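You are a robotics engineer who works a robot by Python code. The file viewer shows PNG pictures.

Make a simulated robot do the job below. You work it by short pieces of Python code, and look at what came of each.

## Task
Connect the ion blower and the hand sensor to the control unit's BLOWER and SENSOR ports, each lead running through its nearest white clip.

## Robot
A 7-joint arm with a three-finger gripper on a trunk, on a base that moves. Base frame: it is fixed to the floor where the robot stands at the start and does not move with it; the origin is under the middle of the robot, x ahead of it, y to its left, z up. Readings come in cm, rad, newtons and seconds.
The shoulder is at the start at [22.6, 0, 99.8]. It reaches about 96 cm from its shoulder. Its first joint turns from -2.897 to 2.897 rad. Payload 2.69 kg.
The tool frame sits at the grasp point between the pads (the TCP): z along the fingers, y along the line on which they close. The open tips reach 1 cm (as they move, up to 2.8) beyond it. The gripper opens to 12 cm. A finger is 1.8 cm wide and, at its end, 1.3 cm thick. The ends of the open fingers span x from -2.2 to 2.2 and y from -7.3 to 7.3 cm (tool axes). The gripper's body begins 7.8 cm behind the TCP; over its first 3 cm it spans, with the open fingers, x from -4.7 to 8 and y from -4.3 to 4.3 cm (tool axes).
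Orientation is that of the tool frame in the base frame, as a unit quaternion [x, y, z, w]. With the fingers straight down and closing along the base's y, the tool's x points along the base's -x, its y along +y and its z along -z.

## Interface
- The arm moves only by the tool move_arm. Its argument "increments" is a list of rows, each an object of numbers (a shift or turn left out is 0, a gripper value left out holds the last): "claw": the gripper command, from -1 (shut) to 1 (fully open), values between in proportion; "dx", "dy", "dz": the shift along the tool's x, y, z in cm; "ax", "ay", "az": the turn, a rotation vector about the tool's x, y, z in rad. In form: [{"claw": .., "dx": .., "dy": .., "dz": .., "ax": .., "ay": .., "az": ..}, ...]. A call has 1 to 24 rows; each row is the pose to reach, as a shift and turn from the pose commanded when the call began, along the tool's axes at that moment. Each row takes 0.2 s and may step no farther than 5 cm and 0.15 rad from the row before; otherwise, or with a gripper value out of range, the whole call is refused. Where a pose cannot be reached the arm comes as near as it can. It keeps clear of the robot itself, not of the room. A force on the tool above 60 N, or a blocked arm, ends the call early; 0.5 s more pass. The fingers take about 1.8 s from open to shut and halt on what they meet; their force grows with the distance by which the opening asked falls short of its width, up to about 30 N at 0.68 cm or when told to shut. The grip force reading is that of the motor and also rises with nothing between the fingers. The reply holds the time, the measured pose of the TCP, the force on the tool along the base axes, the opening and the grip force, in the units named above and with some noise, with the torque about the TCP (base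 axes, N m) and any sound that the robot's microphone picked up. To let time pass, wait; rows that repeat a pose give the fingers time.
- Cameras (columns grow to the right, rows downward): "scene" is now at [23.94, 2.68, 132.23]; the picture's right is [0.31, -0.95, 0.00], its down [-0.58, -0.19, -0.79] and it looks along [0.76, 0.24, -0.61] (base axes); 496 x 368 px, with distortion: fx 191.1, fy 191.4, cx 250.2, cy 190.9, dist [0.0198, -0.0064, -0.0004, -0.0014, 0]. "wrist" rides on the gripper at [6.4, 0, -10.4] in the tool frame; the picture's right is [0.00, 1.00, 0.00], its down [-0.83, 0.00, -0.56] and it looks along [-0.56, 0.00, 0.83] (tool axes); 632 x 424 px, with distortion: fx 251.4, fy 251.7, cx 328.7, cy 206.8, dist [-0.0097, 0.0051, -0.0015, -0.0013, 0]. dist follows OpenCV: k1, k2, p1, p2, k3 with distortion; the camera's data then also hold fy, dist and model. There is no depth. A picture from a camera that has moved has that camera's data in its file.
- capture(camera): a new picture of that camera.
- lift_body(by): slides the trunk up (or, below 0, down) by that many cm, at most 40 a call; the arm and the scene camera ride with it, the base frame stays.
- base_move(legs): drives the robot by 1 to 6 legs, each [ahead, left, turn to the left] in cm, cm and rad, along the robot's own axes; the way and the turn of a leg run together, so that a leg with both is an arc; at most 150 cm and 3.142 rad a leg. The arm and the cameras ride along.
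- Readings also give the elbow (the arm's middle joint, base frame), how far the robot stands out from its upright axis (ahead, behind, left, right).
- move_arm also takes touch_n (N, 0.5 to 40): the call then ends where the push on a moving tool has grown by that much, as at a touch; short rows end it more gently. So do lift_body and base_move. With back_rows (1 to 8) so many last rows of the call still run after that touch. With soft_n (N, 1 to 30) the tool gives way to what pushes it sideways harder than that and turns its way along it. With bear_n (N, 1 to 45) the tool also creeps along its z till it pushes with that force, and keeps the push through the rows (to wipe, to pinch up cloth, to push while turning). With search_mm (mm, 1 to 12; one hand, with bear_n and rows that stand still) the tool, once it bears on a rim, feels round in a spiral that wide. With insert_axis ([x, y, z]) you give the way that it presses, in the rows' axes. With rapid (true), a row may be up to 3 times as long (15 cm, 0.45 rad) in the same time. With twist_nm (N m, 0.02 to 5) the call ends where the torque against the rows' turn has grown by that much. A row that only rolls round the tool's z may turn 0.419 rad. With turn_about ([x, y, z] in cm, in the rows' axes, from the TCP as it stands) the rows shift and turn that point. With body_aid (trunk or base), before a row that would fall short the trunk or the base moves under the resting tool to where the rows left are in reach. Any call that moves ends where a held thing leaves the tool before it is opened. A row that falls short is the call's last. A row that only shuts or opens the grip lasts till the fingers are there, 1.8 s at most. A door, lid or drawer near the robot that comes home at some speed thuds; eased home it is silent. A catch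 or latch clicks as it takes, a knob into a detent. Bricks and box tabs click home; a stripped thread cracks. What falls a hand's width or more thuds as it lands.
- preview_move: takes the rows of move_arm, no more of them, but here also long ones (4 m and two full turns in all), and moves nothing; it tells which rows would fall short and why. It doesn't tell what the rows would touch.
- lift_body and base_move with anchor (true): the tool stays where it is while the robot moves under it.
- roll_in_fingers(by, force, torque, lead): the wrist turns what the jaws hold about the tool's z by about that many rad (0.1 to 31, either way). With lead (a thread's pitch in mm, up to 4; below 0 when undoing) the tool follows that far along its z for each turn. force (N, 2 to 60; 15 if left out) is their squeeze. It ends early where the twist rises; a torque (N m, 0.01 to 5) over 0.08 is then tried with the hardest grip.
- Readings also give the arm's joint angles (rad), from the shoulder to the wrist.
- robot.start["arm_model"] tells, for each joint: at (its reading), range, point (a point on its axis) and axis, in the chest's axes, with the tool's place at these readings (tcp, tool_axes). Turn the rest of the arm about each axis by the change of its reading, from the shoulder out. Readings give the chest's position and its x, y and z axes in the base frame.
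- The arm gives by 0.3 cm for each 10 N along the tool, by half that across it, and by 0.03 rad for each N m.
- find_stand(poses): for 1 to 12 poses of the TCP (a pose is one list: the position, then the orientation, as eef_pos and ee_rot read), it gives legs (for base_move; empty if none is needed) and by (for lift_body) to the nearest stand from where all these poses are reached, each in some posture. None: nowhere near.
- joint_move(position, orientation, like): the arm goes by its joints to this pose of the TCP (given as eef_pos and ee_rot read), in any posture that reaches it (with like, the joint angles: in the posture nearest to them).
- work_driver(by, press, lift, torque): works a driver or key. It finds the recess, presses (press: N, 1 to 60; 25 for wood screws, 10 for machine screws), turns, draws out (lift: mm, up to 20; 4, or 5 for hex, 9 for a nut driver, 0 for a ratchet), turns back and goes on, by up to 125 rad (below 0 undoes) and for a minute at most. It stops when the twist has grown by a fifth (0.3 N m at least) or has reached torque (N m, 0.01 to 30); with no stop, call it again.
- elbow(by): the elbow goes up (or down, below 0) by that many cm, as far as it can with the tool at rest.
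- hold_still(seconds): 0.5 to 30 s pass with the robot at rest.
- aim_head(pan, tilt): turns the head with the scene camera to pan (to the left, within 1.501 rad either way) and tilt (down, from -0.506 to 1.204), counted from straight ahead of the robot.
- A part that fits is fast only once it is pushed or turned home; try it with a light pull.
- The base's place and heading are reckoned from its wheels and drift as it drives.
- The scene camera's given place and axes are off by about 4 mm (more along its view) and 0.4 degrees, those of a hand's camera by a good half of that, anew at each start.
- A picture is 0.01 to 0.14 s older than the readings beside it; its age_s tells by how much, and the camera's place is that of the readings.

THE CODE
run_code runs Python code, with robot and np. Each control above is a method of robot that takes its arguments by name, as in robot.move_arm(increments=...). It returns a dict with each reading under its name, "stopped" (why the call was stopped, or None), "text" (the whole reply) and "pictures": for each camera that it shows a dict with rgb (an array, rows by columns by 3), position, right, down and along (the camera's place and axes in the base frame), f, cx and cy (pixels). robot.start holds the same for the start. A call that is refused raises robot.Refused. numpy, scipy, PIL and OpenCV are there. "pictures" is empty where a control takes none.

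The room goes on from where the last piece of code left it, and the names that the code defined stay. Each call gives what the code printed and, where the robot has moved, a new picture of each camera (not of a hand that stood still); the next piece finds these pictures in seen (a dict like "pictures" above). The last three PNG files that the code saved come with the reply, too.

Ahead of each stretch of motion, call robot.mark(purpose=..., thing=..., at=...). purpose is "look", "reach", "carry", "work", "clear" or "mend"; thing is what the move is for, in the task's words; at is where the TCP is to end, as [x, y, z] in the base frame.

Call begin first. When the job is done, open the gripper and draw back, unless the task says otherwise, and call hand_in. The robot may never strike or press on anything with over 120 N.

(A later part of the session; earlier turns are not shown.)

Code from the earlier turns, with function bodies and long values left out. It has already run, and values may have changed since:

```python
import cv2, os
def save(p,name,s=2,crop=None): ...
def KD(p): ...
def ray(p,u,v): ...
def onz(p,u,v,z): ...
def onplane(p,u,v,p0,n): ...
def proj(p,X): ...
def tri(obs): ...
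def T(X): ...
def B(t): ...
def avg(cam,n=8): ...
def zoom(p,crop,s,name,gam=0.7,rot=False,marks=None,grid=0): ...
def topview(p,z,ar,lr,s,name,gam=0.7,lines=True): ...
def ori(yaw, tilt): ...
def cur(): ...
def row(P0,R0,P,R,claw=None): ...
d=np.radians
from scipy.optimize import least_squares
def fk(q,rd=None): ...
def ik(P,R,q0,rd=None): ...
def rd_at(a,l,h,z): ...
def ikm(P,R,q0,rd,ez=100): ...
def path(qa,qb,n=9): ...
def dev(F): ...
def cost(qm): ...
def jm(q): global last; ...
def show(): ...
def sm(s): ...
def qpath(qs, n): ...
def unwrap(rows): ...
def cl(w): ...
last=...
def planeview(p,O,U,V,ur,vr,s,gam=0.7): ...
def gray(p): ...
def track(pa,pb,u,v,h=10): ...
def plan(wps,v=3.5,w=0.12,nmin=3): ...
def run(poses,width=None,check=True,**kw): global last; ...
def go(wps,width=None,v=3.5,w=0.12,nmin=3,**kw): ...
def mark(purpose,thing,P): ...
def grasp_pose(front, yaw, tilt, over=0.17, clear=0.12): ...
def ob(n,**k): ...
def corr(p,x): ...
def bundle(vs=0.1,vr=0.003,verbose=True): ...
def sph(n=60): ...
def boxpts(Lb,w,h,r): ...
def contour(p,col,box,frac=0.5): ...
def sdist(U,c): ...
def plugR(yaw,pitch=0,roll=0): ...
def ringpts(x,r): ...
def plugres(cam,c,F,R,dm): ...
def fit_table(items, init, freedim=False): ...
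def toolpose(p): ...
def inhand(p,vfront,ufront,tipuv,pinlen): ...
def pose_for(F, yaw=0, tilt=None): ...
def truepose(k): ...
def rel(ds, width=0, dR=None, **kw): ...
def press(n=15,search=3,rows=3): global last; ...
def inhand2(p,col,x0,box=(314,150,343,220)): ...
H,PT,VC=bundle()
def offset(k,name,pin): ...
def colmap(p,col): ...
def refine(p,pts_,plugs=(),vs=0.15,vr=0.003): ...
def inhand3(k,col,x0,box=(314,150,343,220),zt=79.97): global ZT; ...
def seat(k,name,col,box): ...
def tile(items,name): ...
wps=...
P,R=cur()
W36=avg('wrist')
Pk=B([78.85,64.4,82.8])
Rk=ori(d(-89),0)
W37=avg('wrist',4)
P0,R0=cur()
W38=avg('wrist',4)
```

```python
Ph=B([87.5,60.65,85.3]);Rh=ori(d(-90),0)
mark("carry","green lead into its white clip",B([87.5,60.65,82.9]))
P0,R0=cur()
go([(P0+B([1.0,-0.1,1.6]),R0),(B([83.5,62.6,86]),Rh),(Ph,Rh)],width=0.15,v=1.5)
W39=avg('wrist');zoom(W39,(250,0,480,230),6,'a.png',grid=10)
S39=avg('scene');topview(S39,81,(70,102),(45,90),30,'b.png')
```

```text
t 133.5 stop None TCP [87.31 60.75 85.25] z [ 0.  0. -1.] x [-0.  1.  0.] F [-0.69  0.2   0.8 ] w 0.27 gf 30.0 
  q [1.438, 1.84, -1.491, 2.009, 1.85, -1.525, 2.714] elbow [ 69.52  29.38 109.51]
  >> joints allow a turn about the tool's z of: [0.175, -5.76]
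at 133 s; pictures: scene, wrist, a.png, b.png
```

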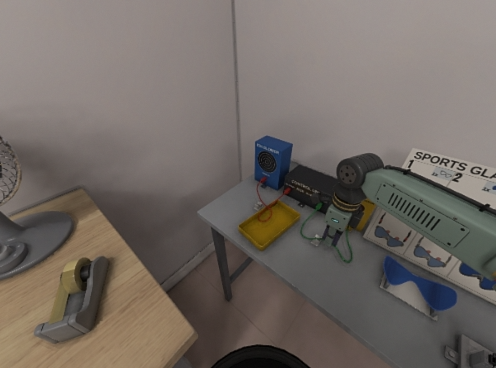

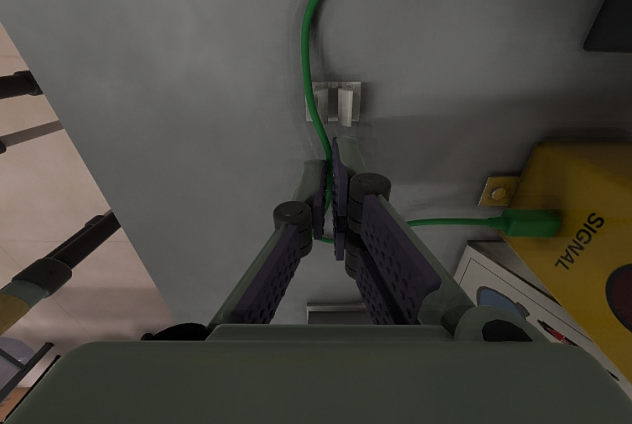

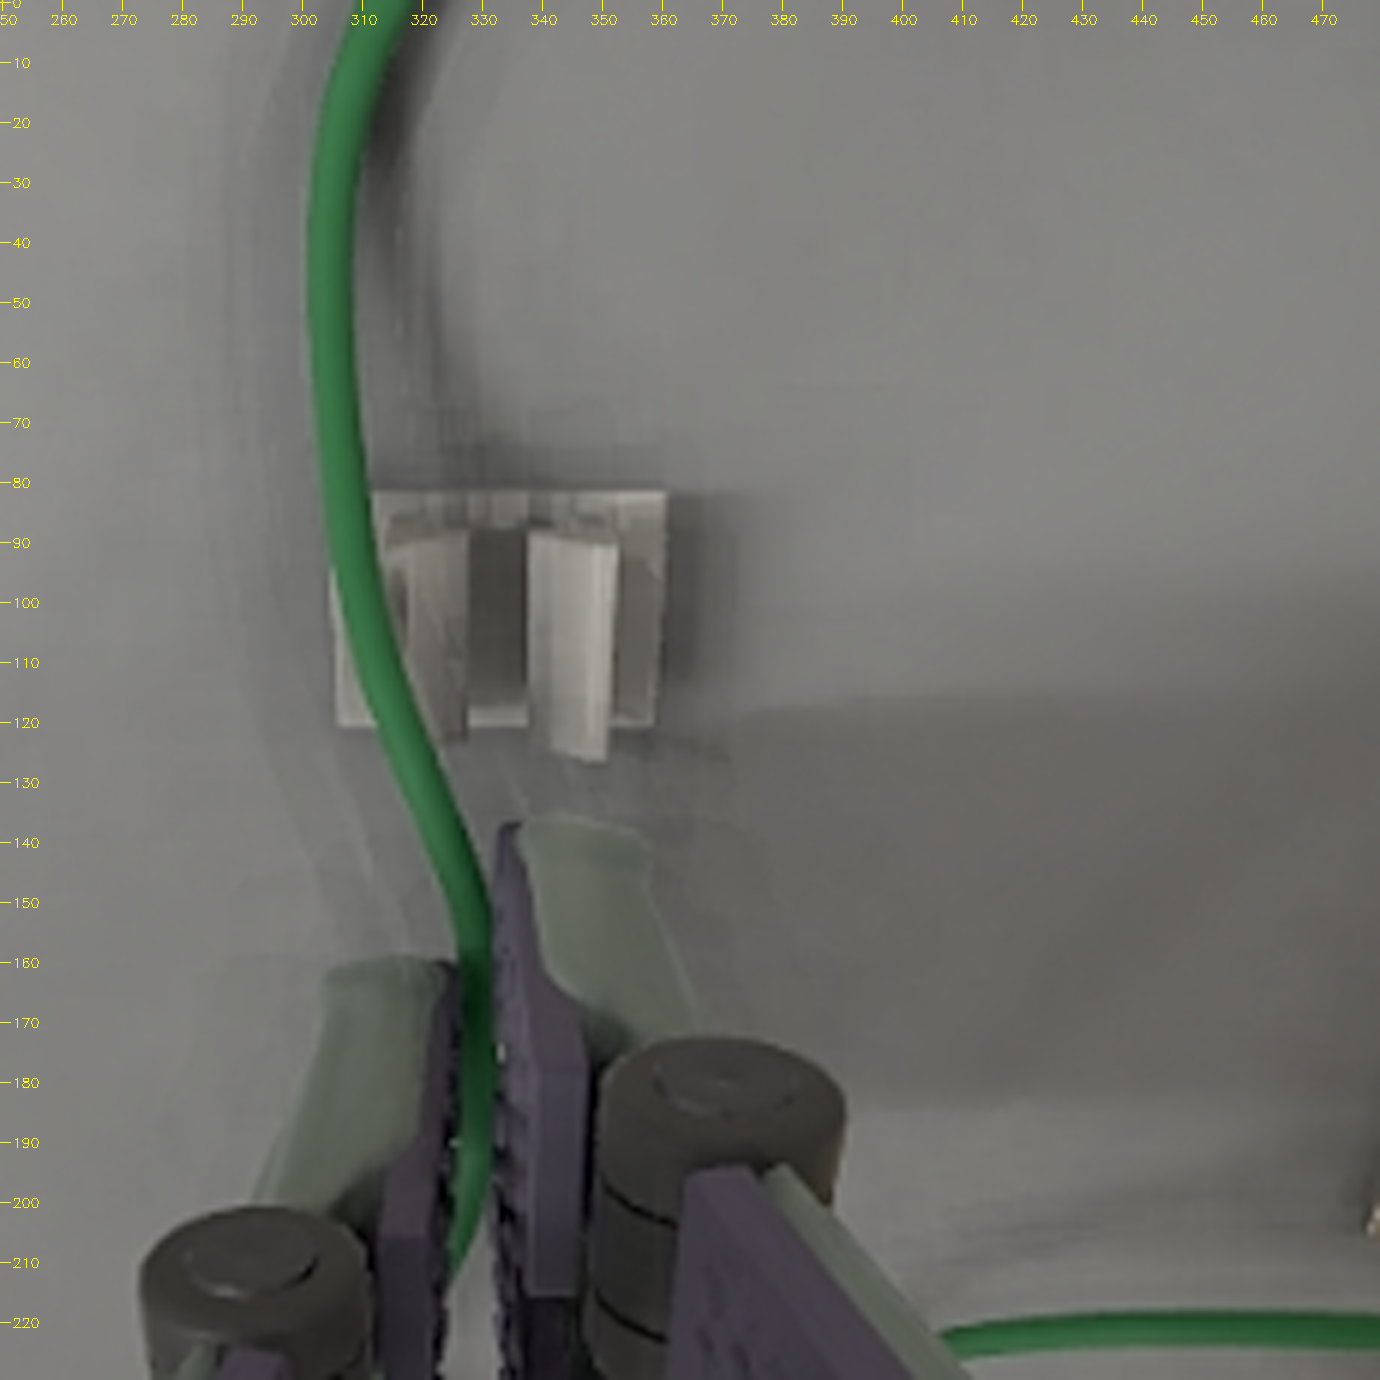

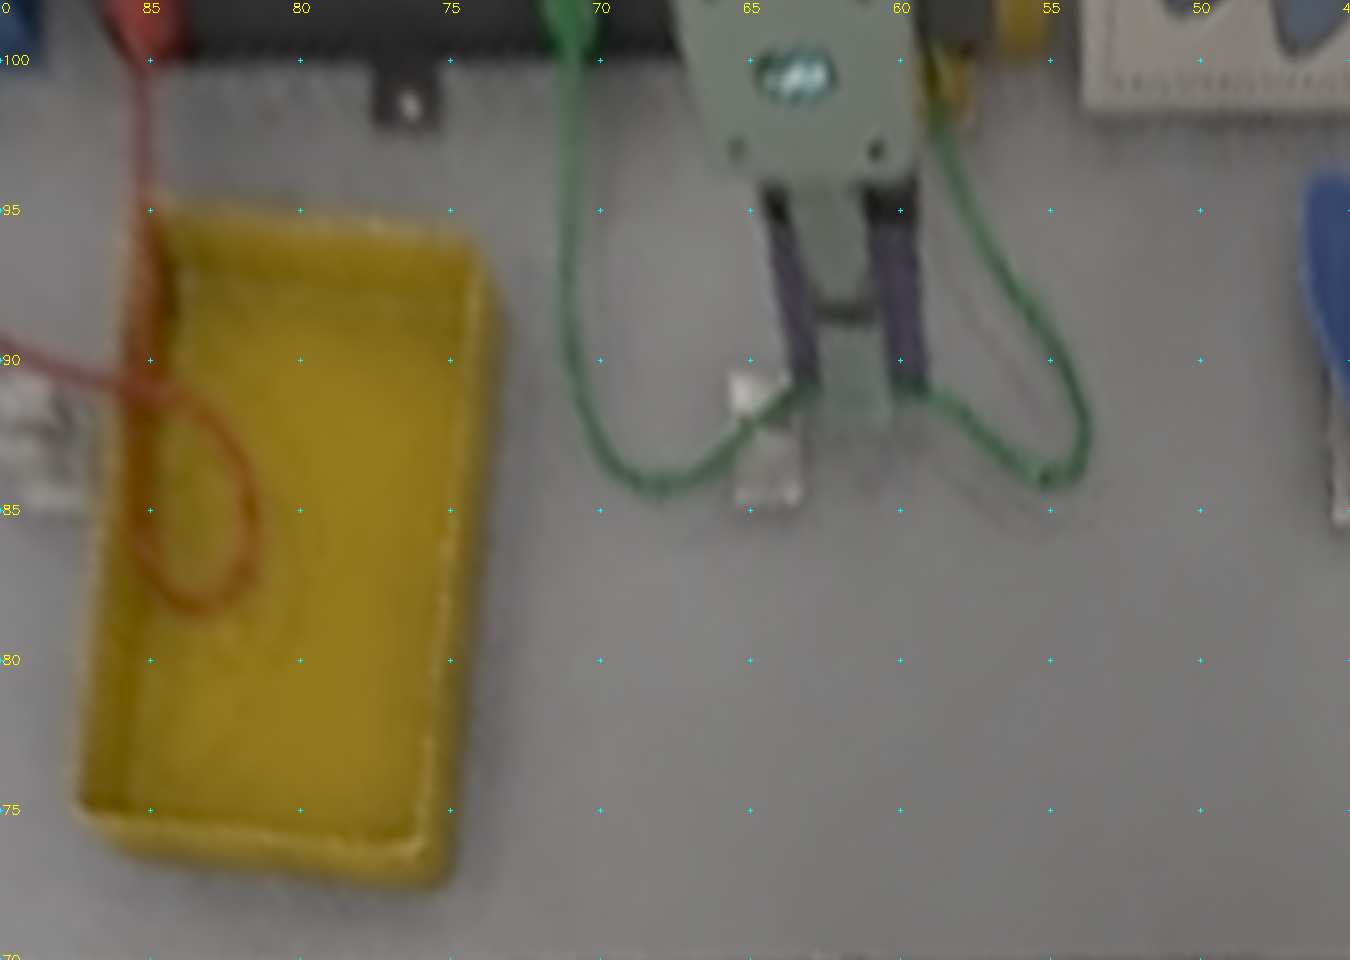

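```python
P0,R0=cur()
go([(P0+B([0.85,-1.0,-0.2]),ori(d(-96),0))],width=0.15,v=0.6,w=0.05)
W40=avg('wrist');zoom(W40,(250,0,450,200),6.5,'a.png',grid=10)
```

```text
t 134.8 stop None TCP [88.24 59.77 85.06] z [-0.01  0.   -1.  ] x [0.11 0.99 0.  ] F [-0.32 -0.31  0.4 ] w 0.27 gf 29.8 
  q [1.447, 1.841, -1.504, 1.979, 1.852, -1.527, 2.784] elbow [ 68.93  28.79 109.36]
  >> joints allow a turn about the tool's z of: [0.175, -5.76]
at 135 s; pictures: scene, wrist, a.png
```

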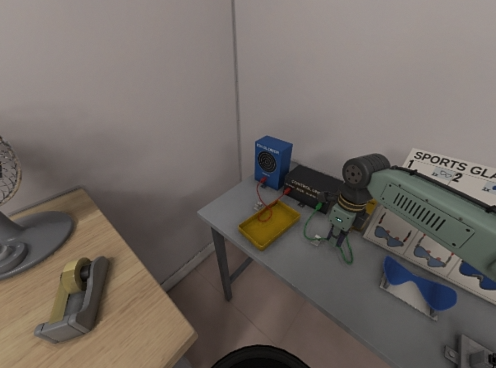

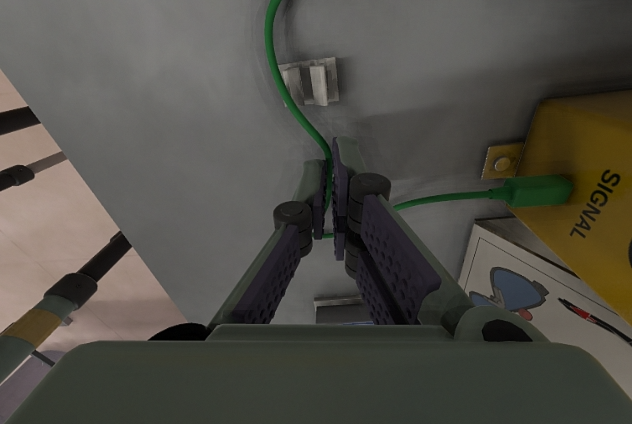

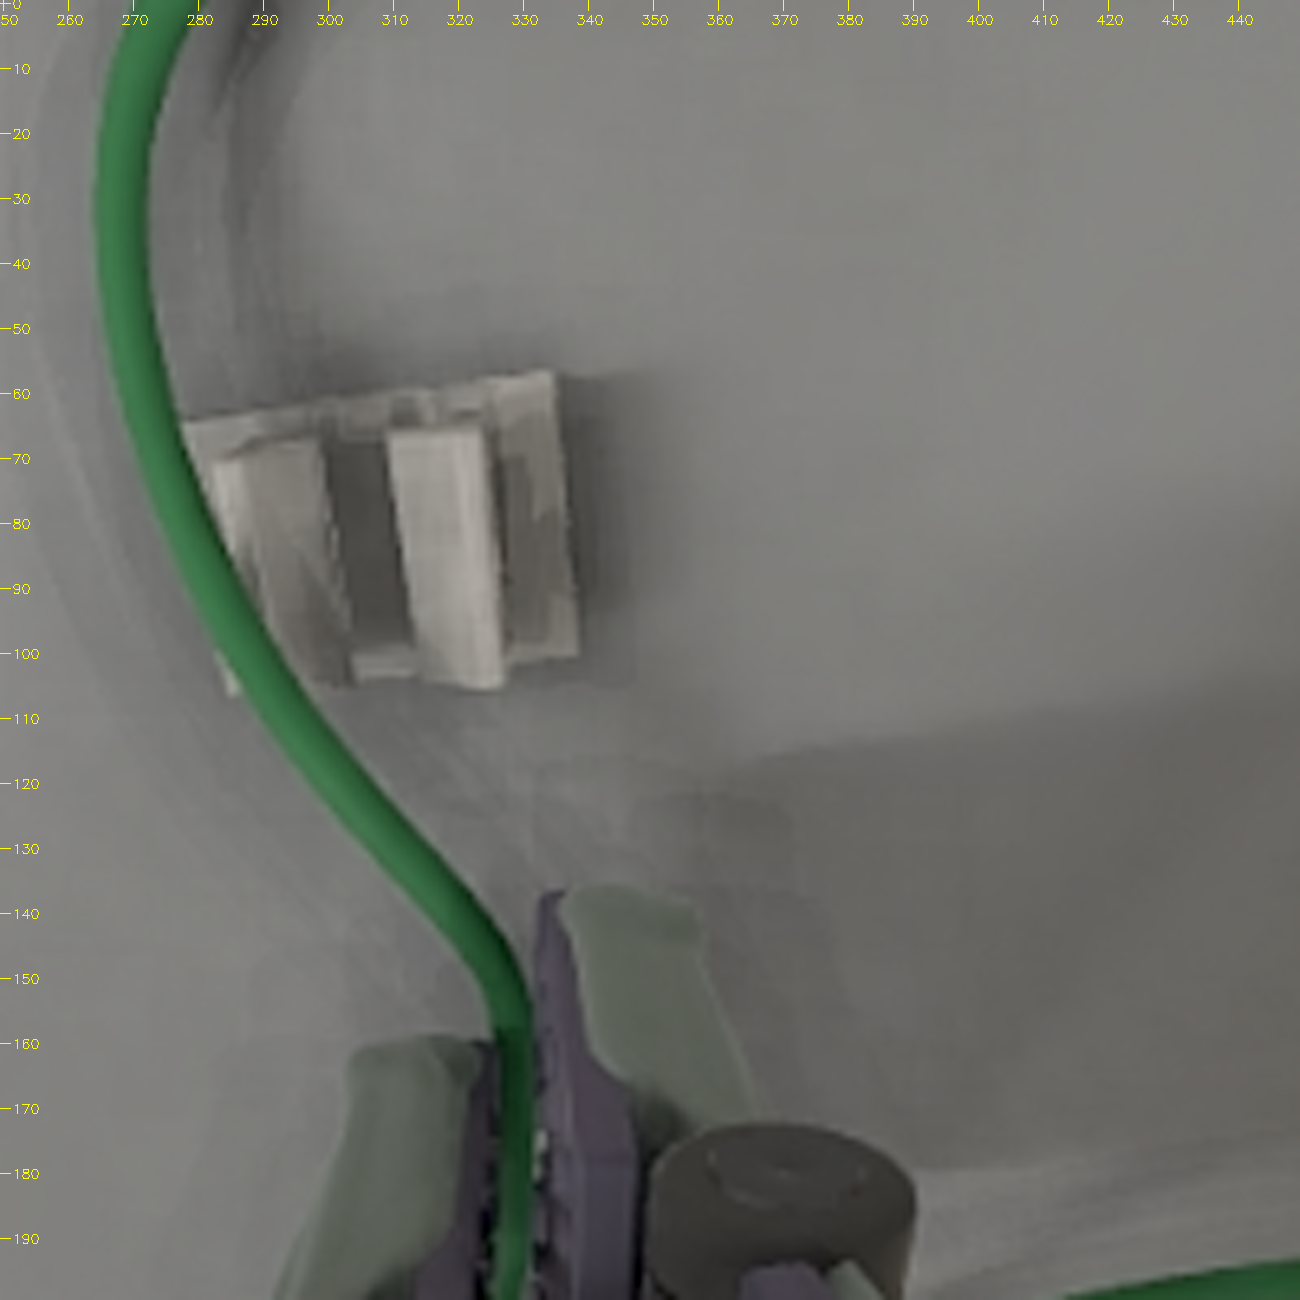

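```python
P0,R0=cur()
go([(P0+B([0.1,-0.2,2.0]),R0)],width=0.15,v=0.8,w=0.05)
W41=avg('wrist');zoom(W41,(250,0,450,200),6.5,'a.png',grid=10)
S41=avg('scene');zoom(S41,(290,205,365,275),14,'b.png',grid=10)
```

```text
t 136.2 stop None TCP [88.37 59.4  87.19] z [-0.01  0.   -1.  ] x [0.11 0.99 0.  ] F [-1.2  -0.18 -0.9 ] w 0.27 gf 30.1 
  q [1.452, 1.859, -1.466, 1.962, 1.883, -1.559, 2.772] elbow [ 68.92  29.04 110.28]
  >> joints allow a turn about the tool's z of: [0.175, -5.76]
at 136 s; pictures: scene, wrist, a.png, b.png
```

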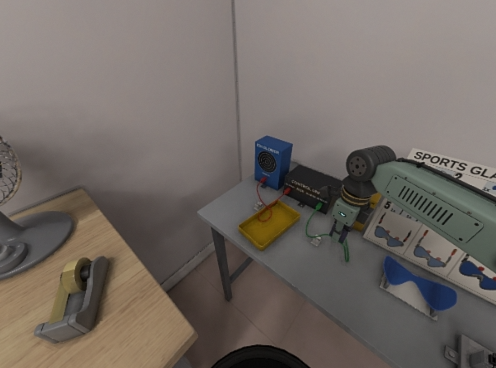

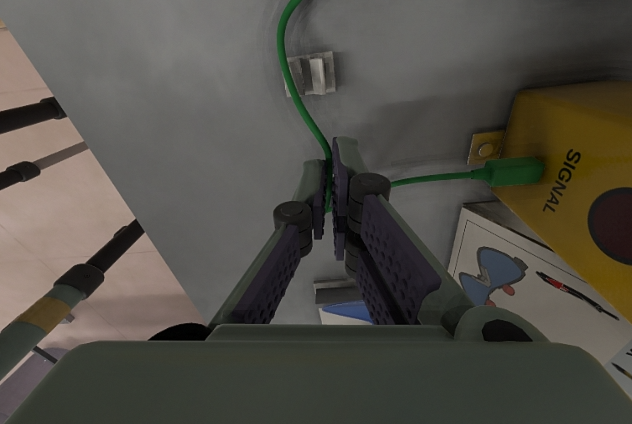

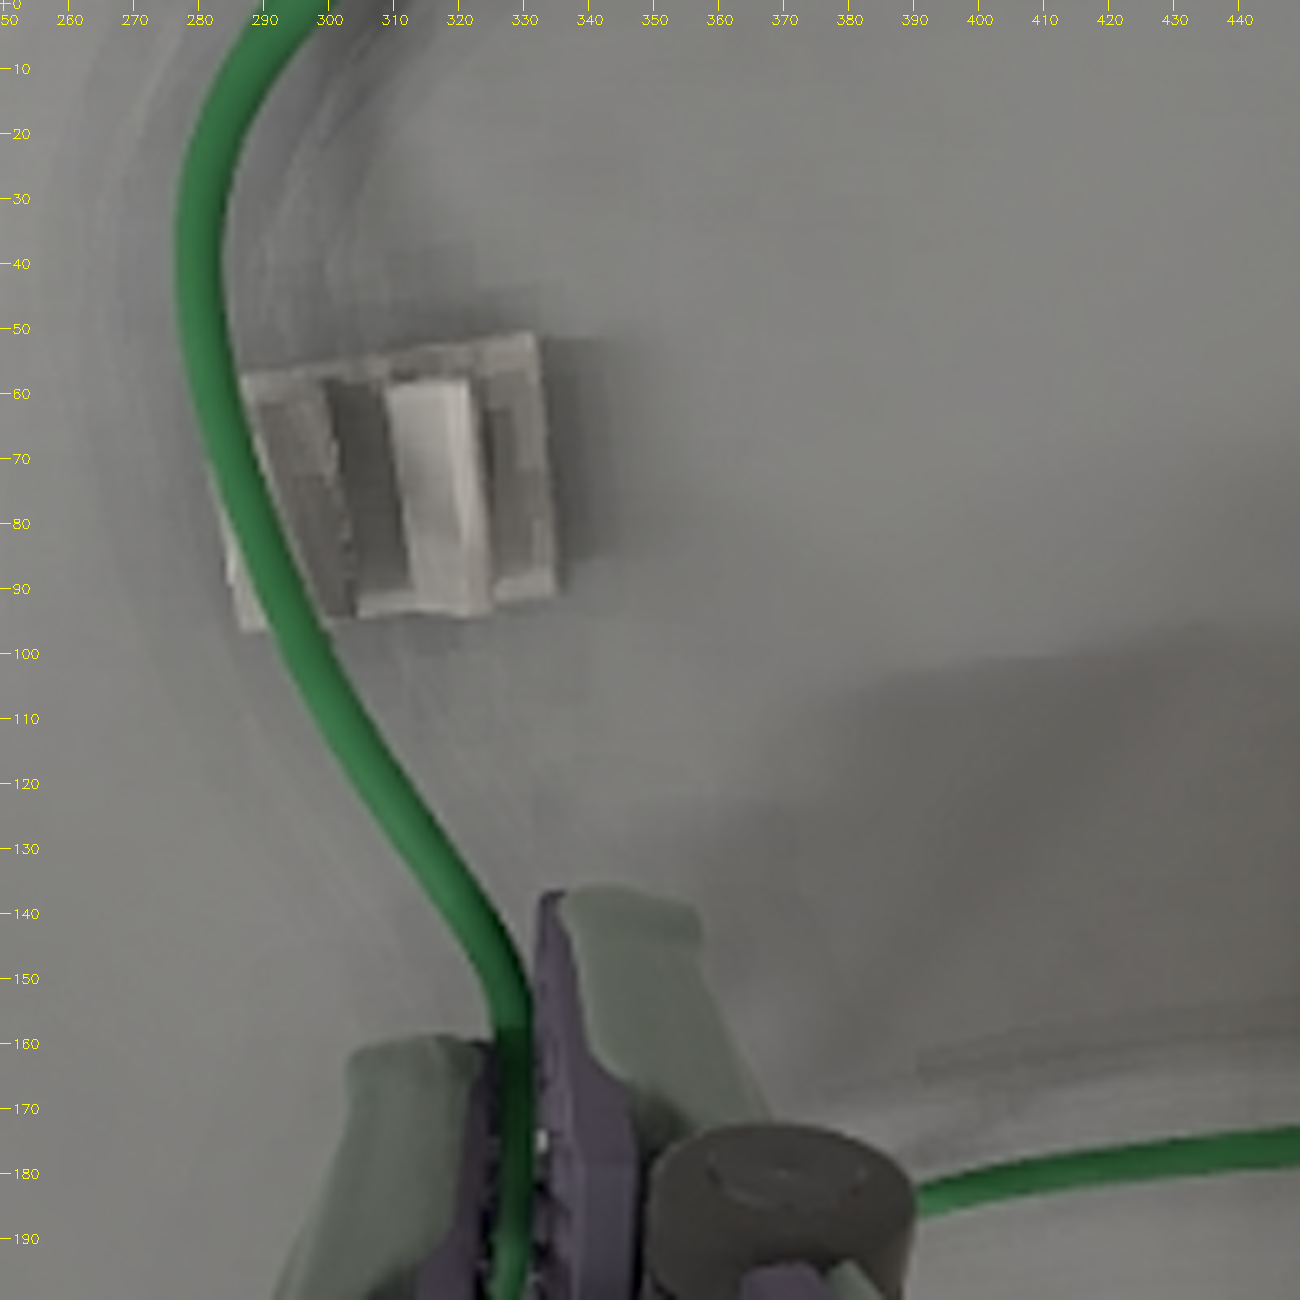

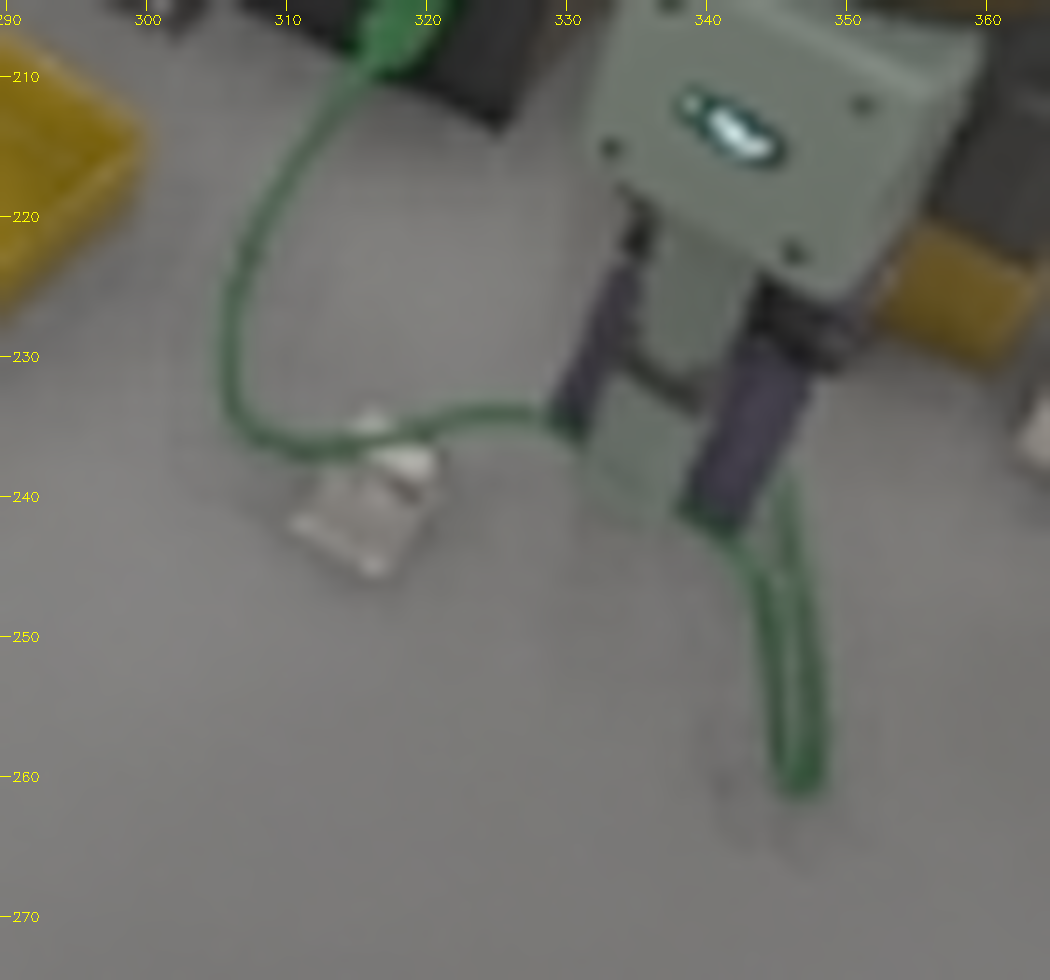

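```python
# scene camera correction from known points (base has not moved since)
so=[((325.2,214.0),PT['cu_br']),((316.2,245.8),PT['cb_nr']),((310.2,242.2),PT['cb_nl'])]
for uv,X in so: print(uv,proj(S41,X)[0])
SOFF=np.mean([np.array(uv)-proj(S41,X)[0] for uv,X in so],0);print(SOFF)
def trace(p,col,seed,n=60,step=2.0,dir0=(0,-1),hw=5):
    m=colmap(p,col).astype(np.float32);pt=np.array(seed,float);t=np.array(dir0,float);t/=np.linalg.norm(t);out=[]
    for i in range(n):
        nn=np.array([-t[1],t[0]]);s=np.linspace(-hw,hw,21);Q=pt+s[:,None]*nn
        v=cv2.remap(m,Q[:,0].astype(np.float32)[None],Q[:,1].astype(np.float32)[None],cv2.INTER_LINEAR)[0]
        if v.max()-v.min()<3.5 or not(1<pt[0]<m.shape[1]-2 and 1<pt[1]<m.shape[0]-2): break
        w=np.clip(v-(v.min()+.35*(v.max()-v.min())),0,None);c=pt+nn*(w@s)/w.sum();out.append(c)
        if len(out)>2: t=out[-1]-out[-3];t/=np.linalg.norm(t)
        pt=c+step*t
    return np.array(out)
def cable3d(Wc,cw,Sx,cs,zr=(80,89)):
    from scipy.spatial import cKDTree
    cs=np.concatenate([np.linspace(a,b,8,endpoint=False) for a,b in zip(cs,cs[1:])]);kd=cKDTree(cs);out=[]
    for u,v in cw:
        zz=np.linspace(*zr,240);o_,dd=ray(Wc,u,v);X=o_+((zz-o_[2])/dd[2])[:,None]*dd
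        e,_=kd.query(proj(Sx,X)+SOFF);i=e.argmin();out.append(np.r_[T(X[i]),e[i]])
    return np.array(out)
cw=trace(W41,'g',(327,152),n=80,dir0=(-.3,-1),hw=7);cs=trace(S41,'g',(328,234.2),n=45,step=1,dir0=(-1,0),hw=2.5)
v41=refine(W41,dict(cb_nl=(279.5,57.5),cb_nr=(286.3,96.7),cb_fr=(335,91)));W41c=corr(W41,H+v41)
print(cable3d(W41c,cw[::6],S41,cs))
print('slot',T(onz(W41c,304,58,81.22)),T(onz(W41c,308.3,93.5,81.22)))
```

```text
(325.2, 214.0) [325.93 215.49]
(316.2, 245.8) [317.59 247.01]
(310.2, 242.2) [311.11 243.13]
[-1.01 -1.21]
view corr [-0.03  0.16 -0.1 ] [-0.02  0.02 -0.09] rms 0.9852857899714385
[[88.35 61.   85.08  2.48]
 [88.13 61.5  84.78  0.28]
 [87.86 62.05 84.74  0.01]
 [87.57 62.54 84.59  0.08]
 [87.29 63.   84.33  0.05]
 [87.03 63.46 83.92  0.06]
 [86.81 63.93 83.43  0.03]
 [86.62 64.42 82.97  0.04]
 [86.45 64.92 82.52  0.04]
 [86.35 65.45 82.18  0.02]
 [86.34 65.98 81.88  0.04]
 [86.43 66.49 81.66  0.06]
 [86.65 66.97 81.39  0.06]
 [86.99 67.39 81.24  0.04]]
slot [87.44 65.15 81.22] [87.41 63.29 81.22]
at 136 s; pictures: none, as the robot has not moved
```

```python
from scipy.optimize import minimize
def rod(p0,t0,p1,t1,L,k,N=24,init=None,floor=80.25,extra=None):
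    # table coordinates; unit weight per cm, bending stiffness k (cm^3); returns node positions
    h=L/N;p0,t0,p1,t1=[np.array(x,float) for x in(p0,t0,p1,t1)]
    def build(x):
        th,ph=x[:N],x[N:];t=np.c_[np.cos(ph)*np.cos(th),np.cos(ph)*np.sin(th),np.sin(ph)]
        return t,p0+np.cumsum(t,0)*h
    def res(x):
        t,X=build(x);tt=np.r_[t0[None],t,t1[None]];w=np.ones(N+1);w[[0,-1]]=2
        r=[(np.diff(tt,axis=0)*np.sqrt(k*w/h)[:,None]).ravel(),np.sqrt(2*h*np.maximum(X[:,2]-60,1e-3)),40*(X[-1]-p1),12*np.maximum(floor-X[:,2],0)]
        if extra: r.append(extra(X))
        return np.concatenate(r)
    if init is None:
        a0=np.arctan2(t0[1],t0[0]);a1=np.arctan2(t1[1],t1[0]);init=np.r_[np.linspace(a0,a1,N)+0.6*np.sin(np.linspace(0,2*np.pi,N)),-0.3*np.sin(np.linspace(0,2*np.pi,N))]
    s=least_squares(res,init,method='lm',max_nfev=20000);return np.r_[p0[None],build(s.x)[1]],s.x
obs=cable3d(W41c,cw[::6],S41,cs)[2:,:3]
Pt,Rt=toolpose(W41);g0=T(Pt+Rt@[0.9,0,2.58]);t0=T(Rt[:,0]);print(g0,t0)
rel_s=np.array([96.7,69.64,83.85])
from scipy.spatial import cKDTree
def dens(X): return np.concatenate([np.linspace(a,b,10,endpoint=False) for a,b in zip(X,X[1:])])
best=[]
for k in(8,15,30,60,120):
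    for L in(18.5,19.5,20.5):
        X,xx=rod(g0,t0,rel_s,[1,0,0],L,k,N=18);e=cKDTree(dens(X)).query(obs)[0];best.append((np.sqrt(np.mean(e**2)),k,L));print(k,L,round(best[-1][0],2),X[[3,5,7,9,12]].round(1).tolist())
```

```text
[88.44 60.42 84.37] [ 0.11  0.99 -0.  ]
8 18.5 2.43 [[88.4, 62.4, 82.1], [88.3, 63.8, 80.7], [88.6, 65.8, 80.2], [89.5, 67.6, 80.2], [92.0, 69.4, 80.2]]
8 19.5 2.2 [[88.3, 62.5, 82.0], [88.0, 64.0, 80.5], [88.1, 66.1, 80.2], [88.9, 68.1, 80.2], [91.6, 69.8, 80.2]]
8 20.5 2.04 [[88.2, 62.6, 81.8], [87.7, 64.2, 80.4], [87.6, 66.5, 80.2], [88.4, 68.6, 80.2], [91.3, 70.2, 80.2]]
15 18.5 2.12 [[88.3, 62.7, 82.5], [88.2, 64.2, 81.0], [88.4, 66.0, 80.3], [89.3, 67.9, 80.2], [91.8, 69.6, 80.4]]
15 19.5 1.91 [[88.2, 62.8, 82.3], [87.9, 64.3, 80.8], [87.9, 66.4, 80.2], [88.7, 68.4, 80.2], [91.4, 70.1, 80.3]]
15 20.5 1.78 [[88.1, 62.9, 82.2], [87.6, 64.5, 80.7], [87.4, 66.7, 80.2], [88.2, 68.8, 80.2], [91.2, 70.4, 80.3]]
30 18.5 1.79 [[88.3, 63.0, 82.8], [88.0, 64.5, 81.4], [88.2, 66.3, 80.5], [89.1, 68.1, 80.2], [91.5, 69.8, 80.7]]
30 19.5 1.56 [[88.1, 63.1, 82.7], [87.7, 64.7, 81.3], [87.7, 66.6, 80.4], [88.5, 68.6, 80.2], [91.2, 70.3, 80.6]]
30 20.5 1.43 [[88.0, 63.2, 82.6], [87.4, 64.9, 81.1], [87.2, 67.0, 80.3], [88.1, 69.1, 80.2], [91.0, 70.7, 80.5]]
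60 18.5 1.58 [[88.2, 63.2, 83.1], [88.0, 64.7, 81.8], [88.1, 66.4, 80.7], [89.0, 68.2, 80.2], [91.4, 69.9, 80.9]]
60 19.5 1.29 [[88.1, 63.3, 83.0], [87.6, 64.9, 81.7], [87.6, 66.8, 80.6], [88.5, 68.7, 80.2], [91.1, 70.4, 80.8]]
60 20.5 1.12 [[87.9, 63.4, 83.0], [87.3, 65.1, 81.6], [87.1, 67.1, 80.6], [88.0, 69.2, 80.2], [90.8, 70.8, 80.8]]
120 18.5 1.49 [[88.2, 63.2, 83.3], [88.0, 64.8, 82.0], [88.1, 66.5, 80.8], [89.0, 68.2, 80.2], [91.4, 69.9, 81.0]]
120 19.5 1.17 [[88.1, 63.4, 83.2], [87.6, 65.1, 81.9], [87.6, 66.9, 80.8], [88.4, 68.8, 80.2], [91.0, 70.4, 81.0]]
120 20.5 0.94 [[87.9, 63.5, 83.2], [87.3, 65.3, 81.9], [87.1, 67.2, 80.8], [87.9, 69.2, 80.2], [90.7, 70.8, 80.9]]
at 136 s; pictures: none, as the robot has not moved
```

```python
show()
w=avg('wrist',3); s=avg('scene',3)
from PIL import Image
Image.fromarray(np.clip(w['rgb'],0,255).astype(np.uint8)).resize((1264,848),Image.BICUBIC).save('w.png')
Image.fromarray(np.clip(s['rgb'],0,255).astype(np.uint8)).resize((1488,1104),Image.BICUBIC).save('s.png')
```

```text
t 136.2 stop None TCP [88.37 59.4  87.19] z [-0.01  0.   -1.  ] x [0.11 0.99 0.  ] F [-1.2  -0.18 -0.9 ] w 0.27 gf 30.1 
  q [1.452, 1.859, -1.466, 1.962, 1.883, -1.559, 2.772] elbow [ 68.92  29.04 110.28]
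  >> joints allow a turn about the tool's z of: [0.175, -5.76]
at 136 s; pictures: w.png, s.png
```

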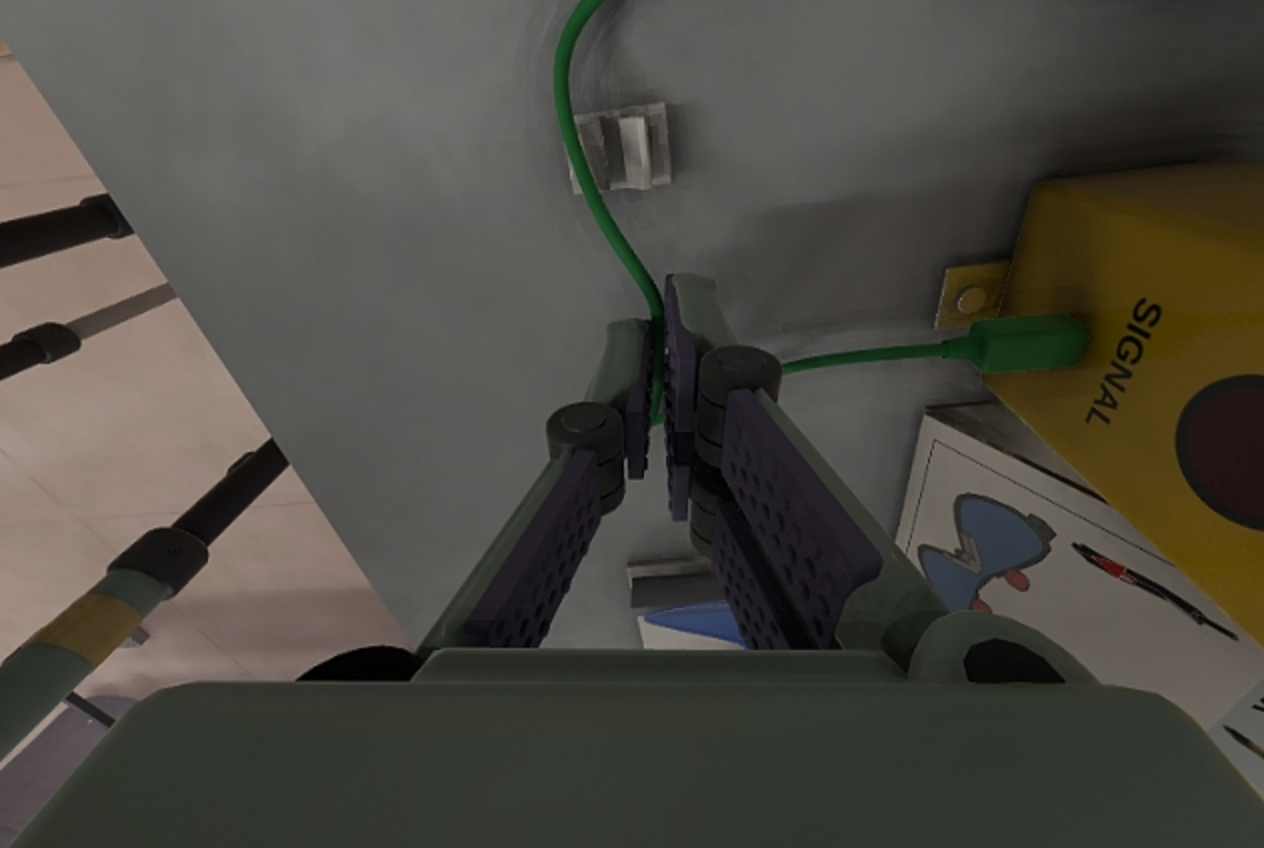

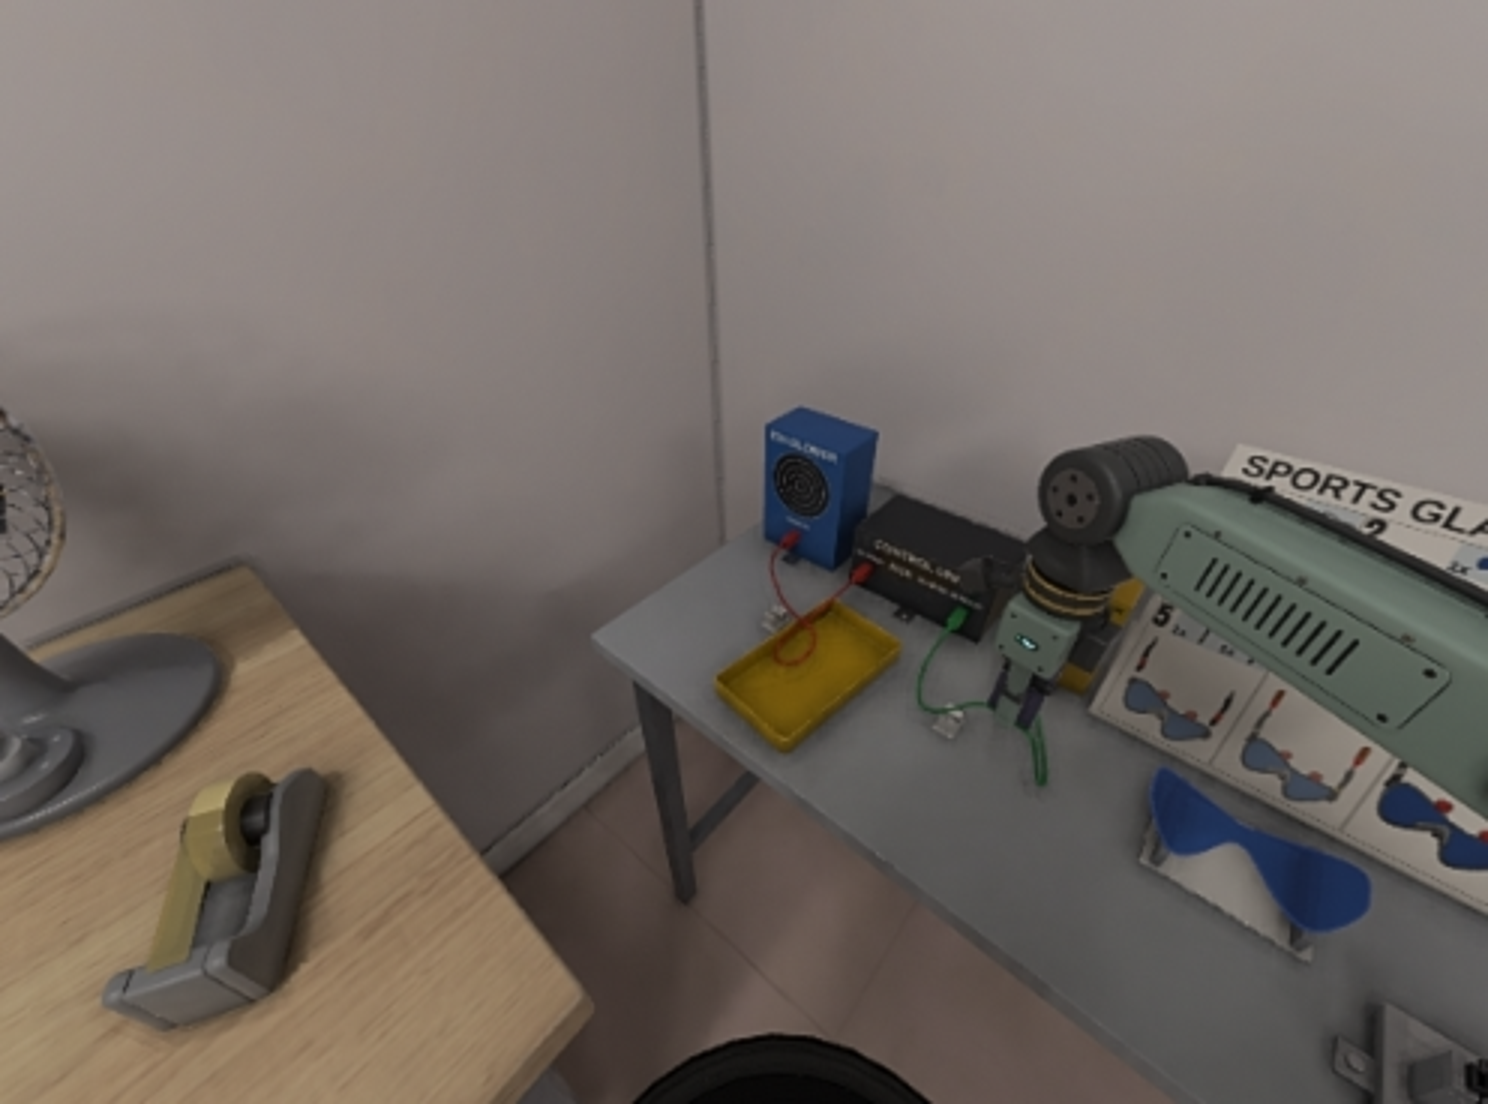

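```python
P,R=cur(); print(T(P))
mark('carry','green lead (hand sensor) into its white clip',B([88.9,57.4,86.3]))
rel([(0.12,-0.5,-0.1),(0.28,-1.1,-0.35),(0.42,-1.65,-0.65),(0.5,-2.0,-0.9),(0.5,-2.0,-0.9)],width=0.15)
show()
def look(n=3,wc=None,sc=(280,190,380,280)):
    global w,s
    w=avg('wrist',n); s=avg('scene',n)
    if wc is None: wc=(200,0,460,200)
    zoom(w,wc,4,'w.png'); zoom(s,sc,9,'s.png')
look()
```

```text
[88.37 59.4  87.19]
t 137.4 stop None TCP [88.78 57.5  86.25] z [-0.01  0.   -1.  ] x [0.11 0.99 0.  ] F [-0.72  0.61 -0.9 ] w 0.27 gf 29.9 
  q [1.494, 1.859, -1.48, 1.958, 1.878, -1.546, 2.721] elbow [ 67.97  28.12 109.58]
  >> joints allow a turn about the tool's z of: [0.175, -5.76]
t 137.4 stop None TCP [88.78 57.5  86.25] z [-0.01  0.   -1.  ] x [0.11 0.99 0.  ] F [-0.72  0.61 -0.9 ] w 0.27 gf 29.9 
  q [1.494, 1.859, -1.48, 1.958, 1.878, -1.546, 2.721] elbow [ 67.97  28.12 109.58]
  >> joints allow a turn about the tool's z of: [0.175, -5.76]
at 137 s; pictures: scene, wrist, w.png, s.png
```

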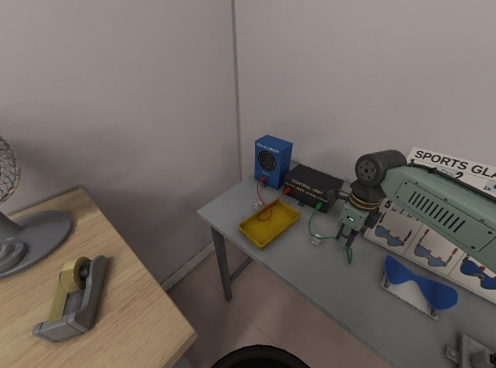

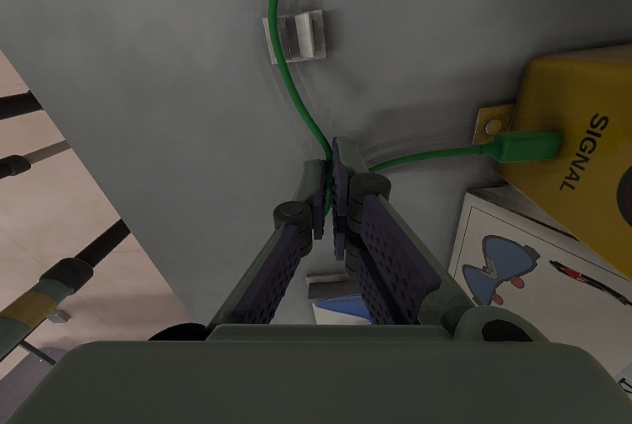

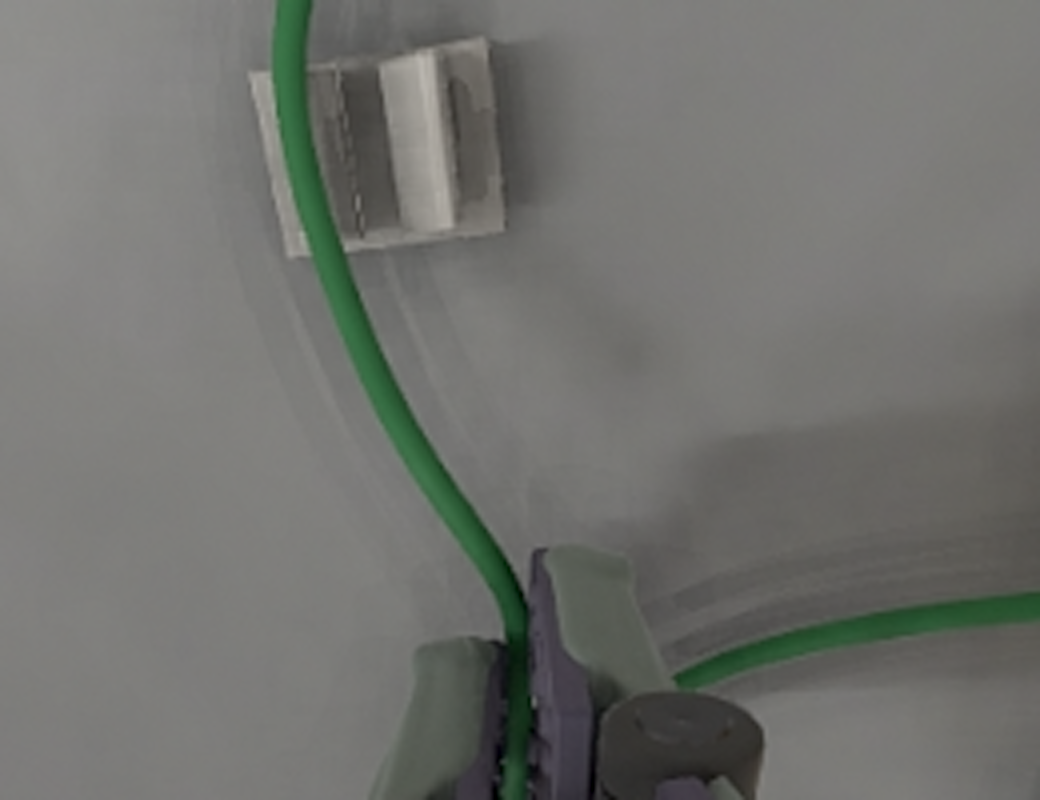

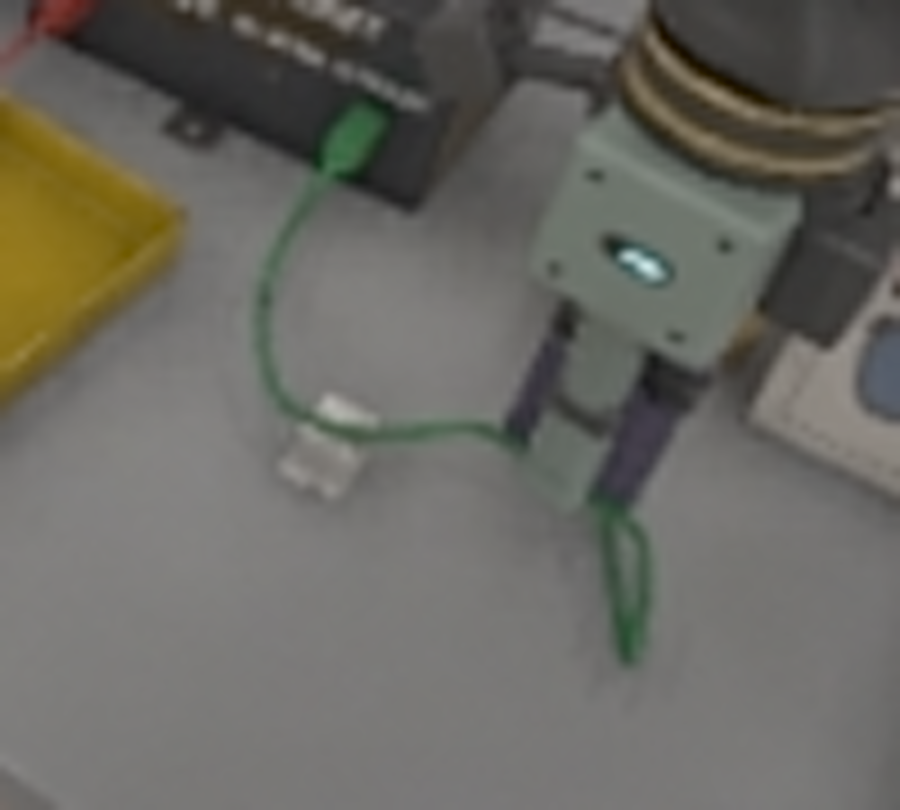

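```python
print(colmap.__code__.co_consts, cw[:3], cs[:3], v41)
def meas(seedw=(328,150),dirw=(-0.4,-1),seeds=(336,238),dirs=(-1,-0.2),col='g',ns=40):
    cw=trace(w,col,seedw,n=90,step=2.0,dir0=dirw)
    cs=trace(s,col,seeds,n=ns,step=1.0,dir0=dirs,hw=2.5)
    return np.array(cw),np.array(cs)
cw,cs=meas()
print(len(cw),len(cs)); print(cs[::4])
X=cable3d(w,cw,s,cs)
np.set_printoptions(precision=2,suppress=True)
print(X[::5])
# clip corners in this picture
for uv,z in [((200+250/4,72/4),80.15),((200+486/4,39/4),80.15),((200+505/4,232/4),80.15),((200+288/4,257/4),80.15),((200+337/4,62/4),81.25),((200+363/4,238/4),81.25),((200+380/4,62/4),81.25),((200+402/4,230/4),81.25)]:
    print(T(onz(w,uv[0]-0.5+0.125,uv[1]-0.5+0.125,z)))
```

```text
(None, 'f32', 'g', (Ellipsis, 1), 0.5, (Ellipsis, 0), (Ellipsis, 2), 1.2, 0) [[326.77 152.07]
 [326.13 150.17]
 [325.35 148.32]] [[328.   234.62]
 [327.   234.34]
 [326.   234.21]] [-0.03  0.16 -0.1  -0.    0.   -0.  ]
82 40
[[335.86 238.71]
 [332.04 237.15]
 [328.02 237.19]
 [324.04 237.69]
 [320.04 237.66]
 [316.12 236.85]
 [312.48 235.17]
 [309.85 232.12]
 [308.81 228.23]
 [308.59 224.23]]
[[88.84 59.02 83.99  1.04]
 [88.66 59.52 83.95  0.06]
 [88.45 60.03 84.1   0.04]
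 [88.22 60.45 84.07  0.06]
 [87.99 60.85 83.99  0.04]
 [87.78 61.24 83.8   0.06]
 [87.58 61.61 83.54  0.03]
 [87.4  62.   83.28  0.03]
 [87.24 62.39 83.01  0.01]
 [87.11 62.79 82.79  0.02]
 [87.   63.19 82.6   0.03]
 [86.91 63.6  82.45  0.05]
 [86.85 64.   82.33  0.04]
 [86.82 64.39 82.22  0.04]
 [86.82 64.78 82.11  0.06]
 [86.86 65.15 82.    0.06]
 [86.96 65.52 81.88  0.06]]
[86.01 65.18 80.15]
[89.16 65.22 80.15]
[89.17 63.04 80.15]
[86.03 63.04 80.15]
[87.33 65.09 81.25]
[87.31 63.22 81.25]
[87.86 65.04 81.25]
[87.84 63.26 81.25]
at 137 s; pictures: none, as the robot has not moved
```

```python
rel([(0.35,-0.2,-0.1),(0.7,-0.4,-0.35),(0.9,-0.5,-0.7),(0.95,-0.5,-1.1),(0.95,-0.5,-1.1)],width=0.15)
look()
```

```text
t 138.6 stop None TCP [89.68 57.04 85.07] z [-0.01  0.   -1.  ] x [0.11 0.99 0.  ] F [ 0.85 -0.04  0.1 ] w 0.27 gf 29.4 
  q [1.487, 1.838, -1.506, 1.936, 1.85, -1.538, 2.702] elbow [ 68.34  28.02 109.03]
  >> joints allow a turn about the tool's z of: [0.349, -5.76]
at 139 s; pictures: scene, wrist, w.png, s.png
```

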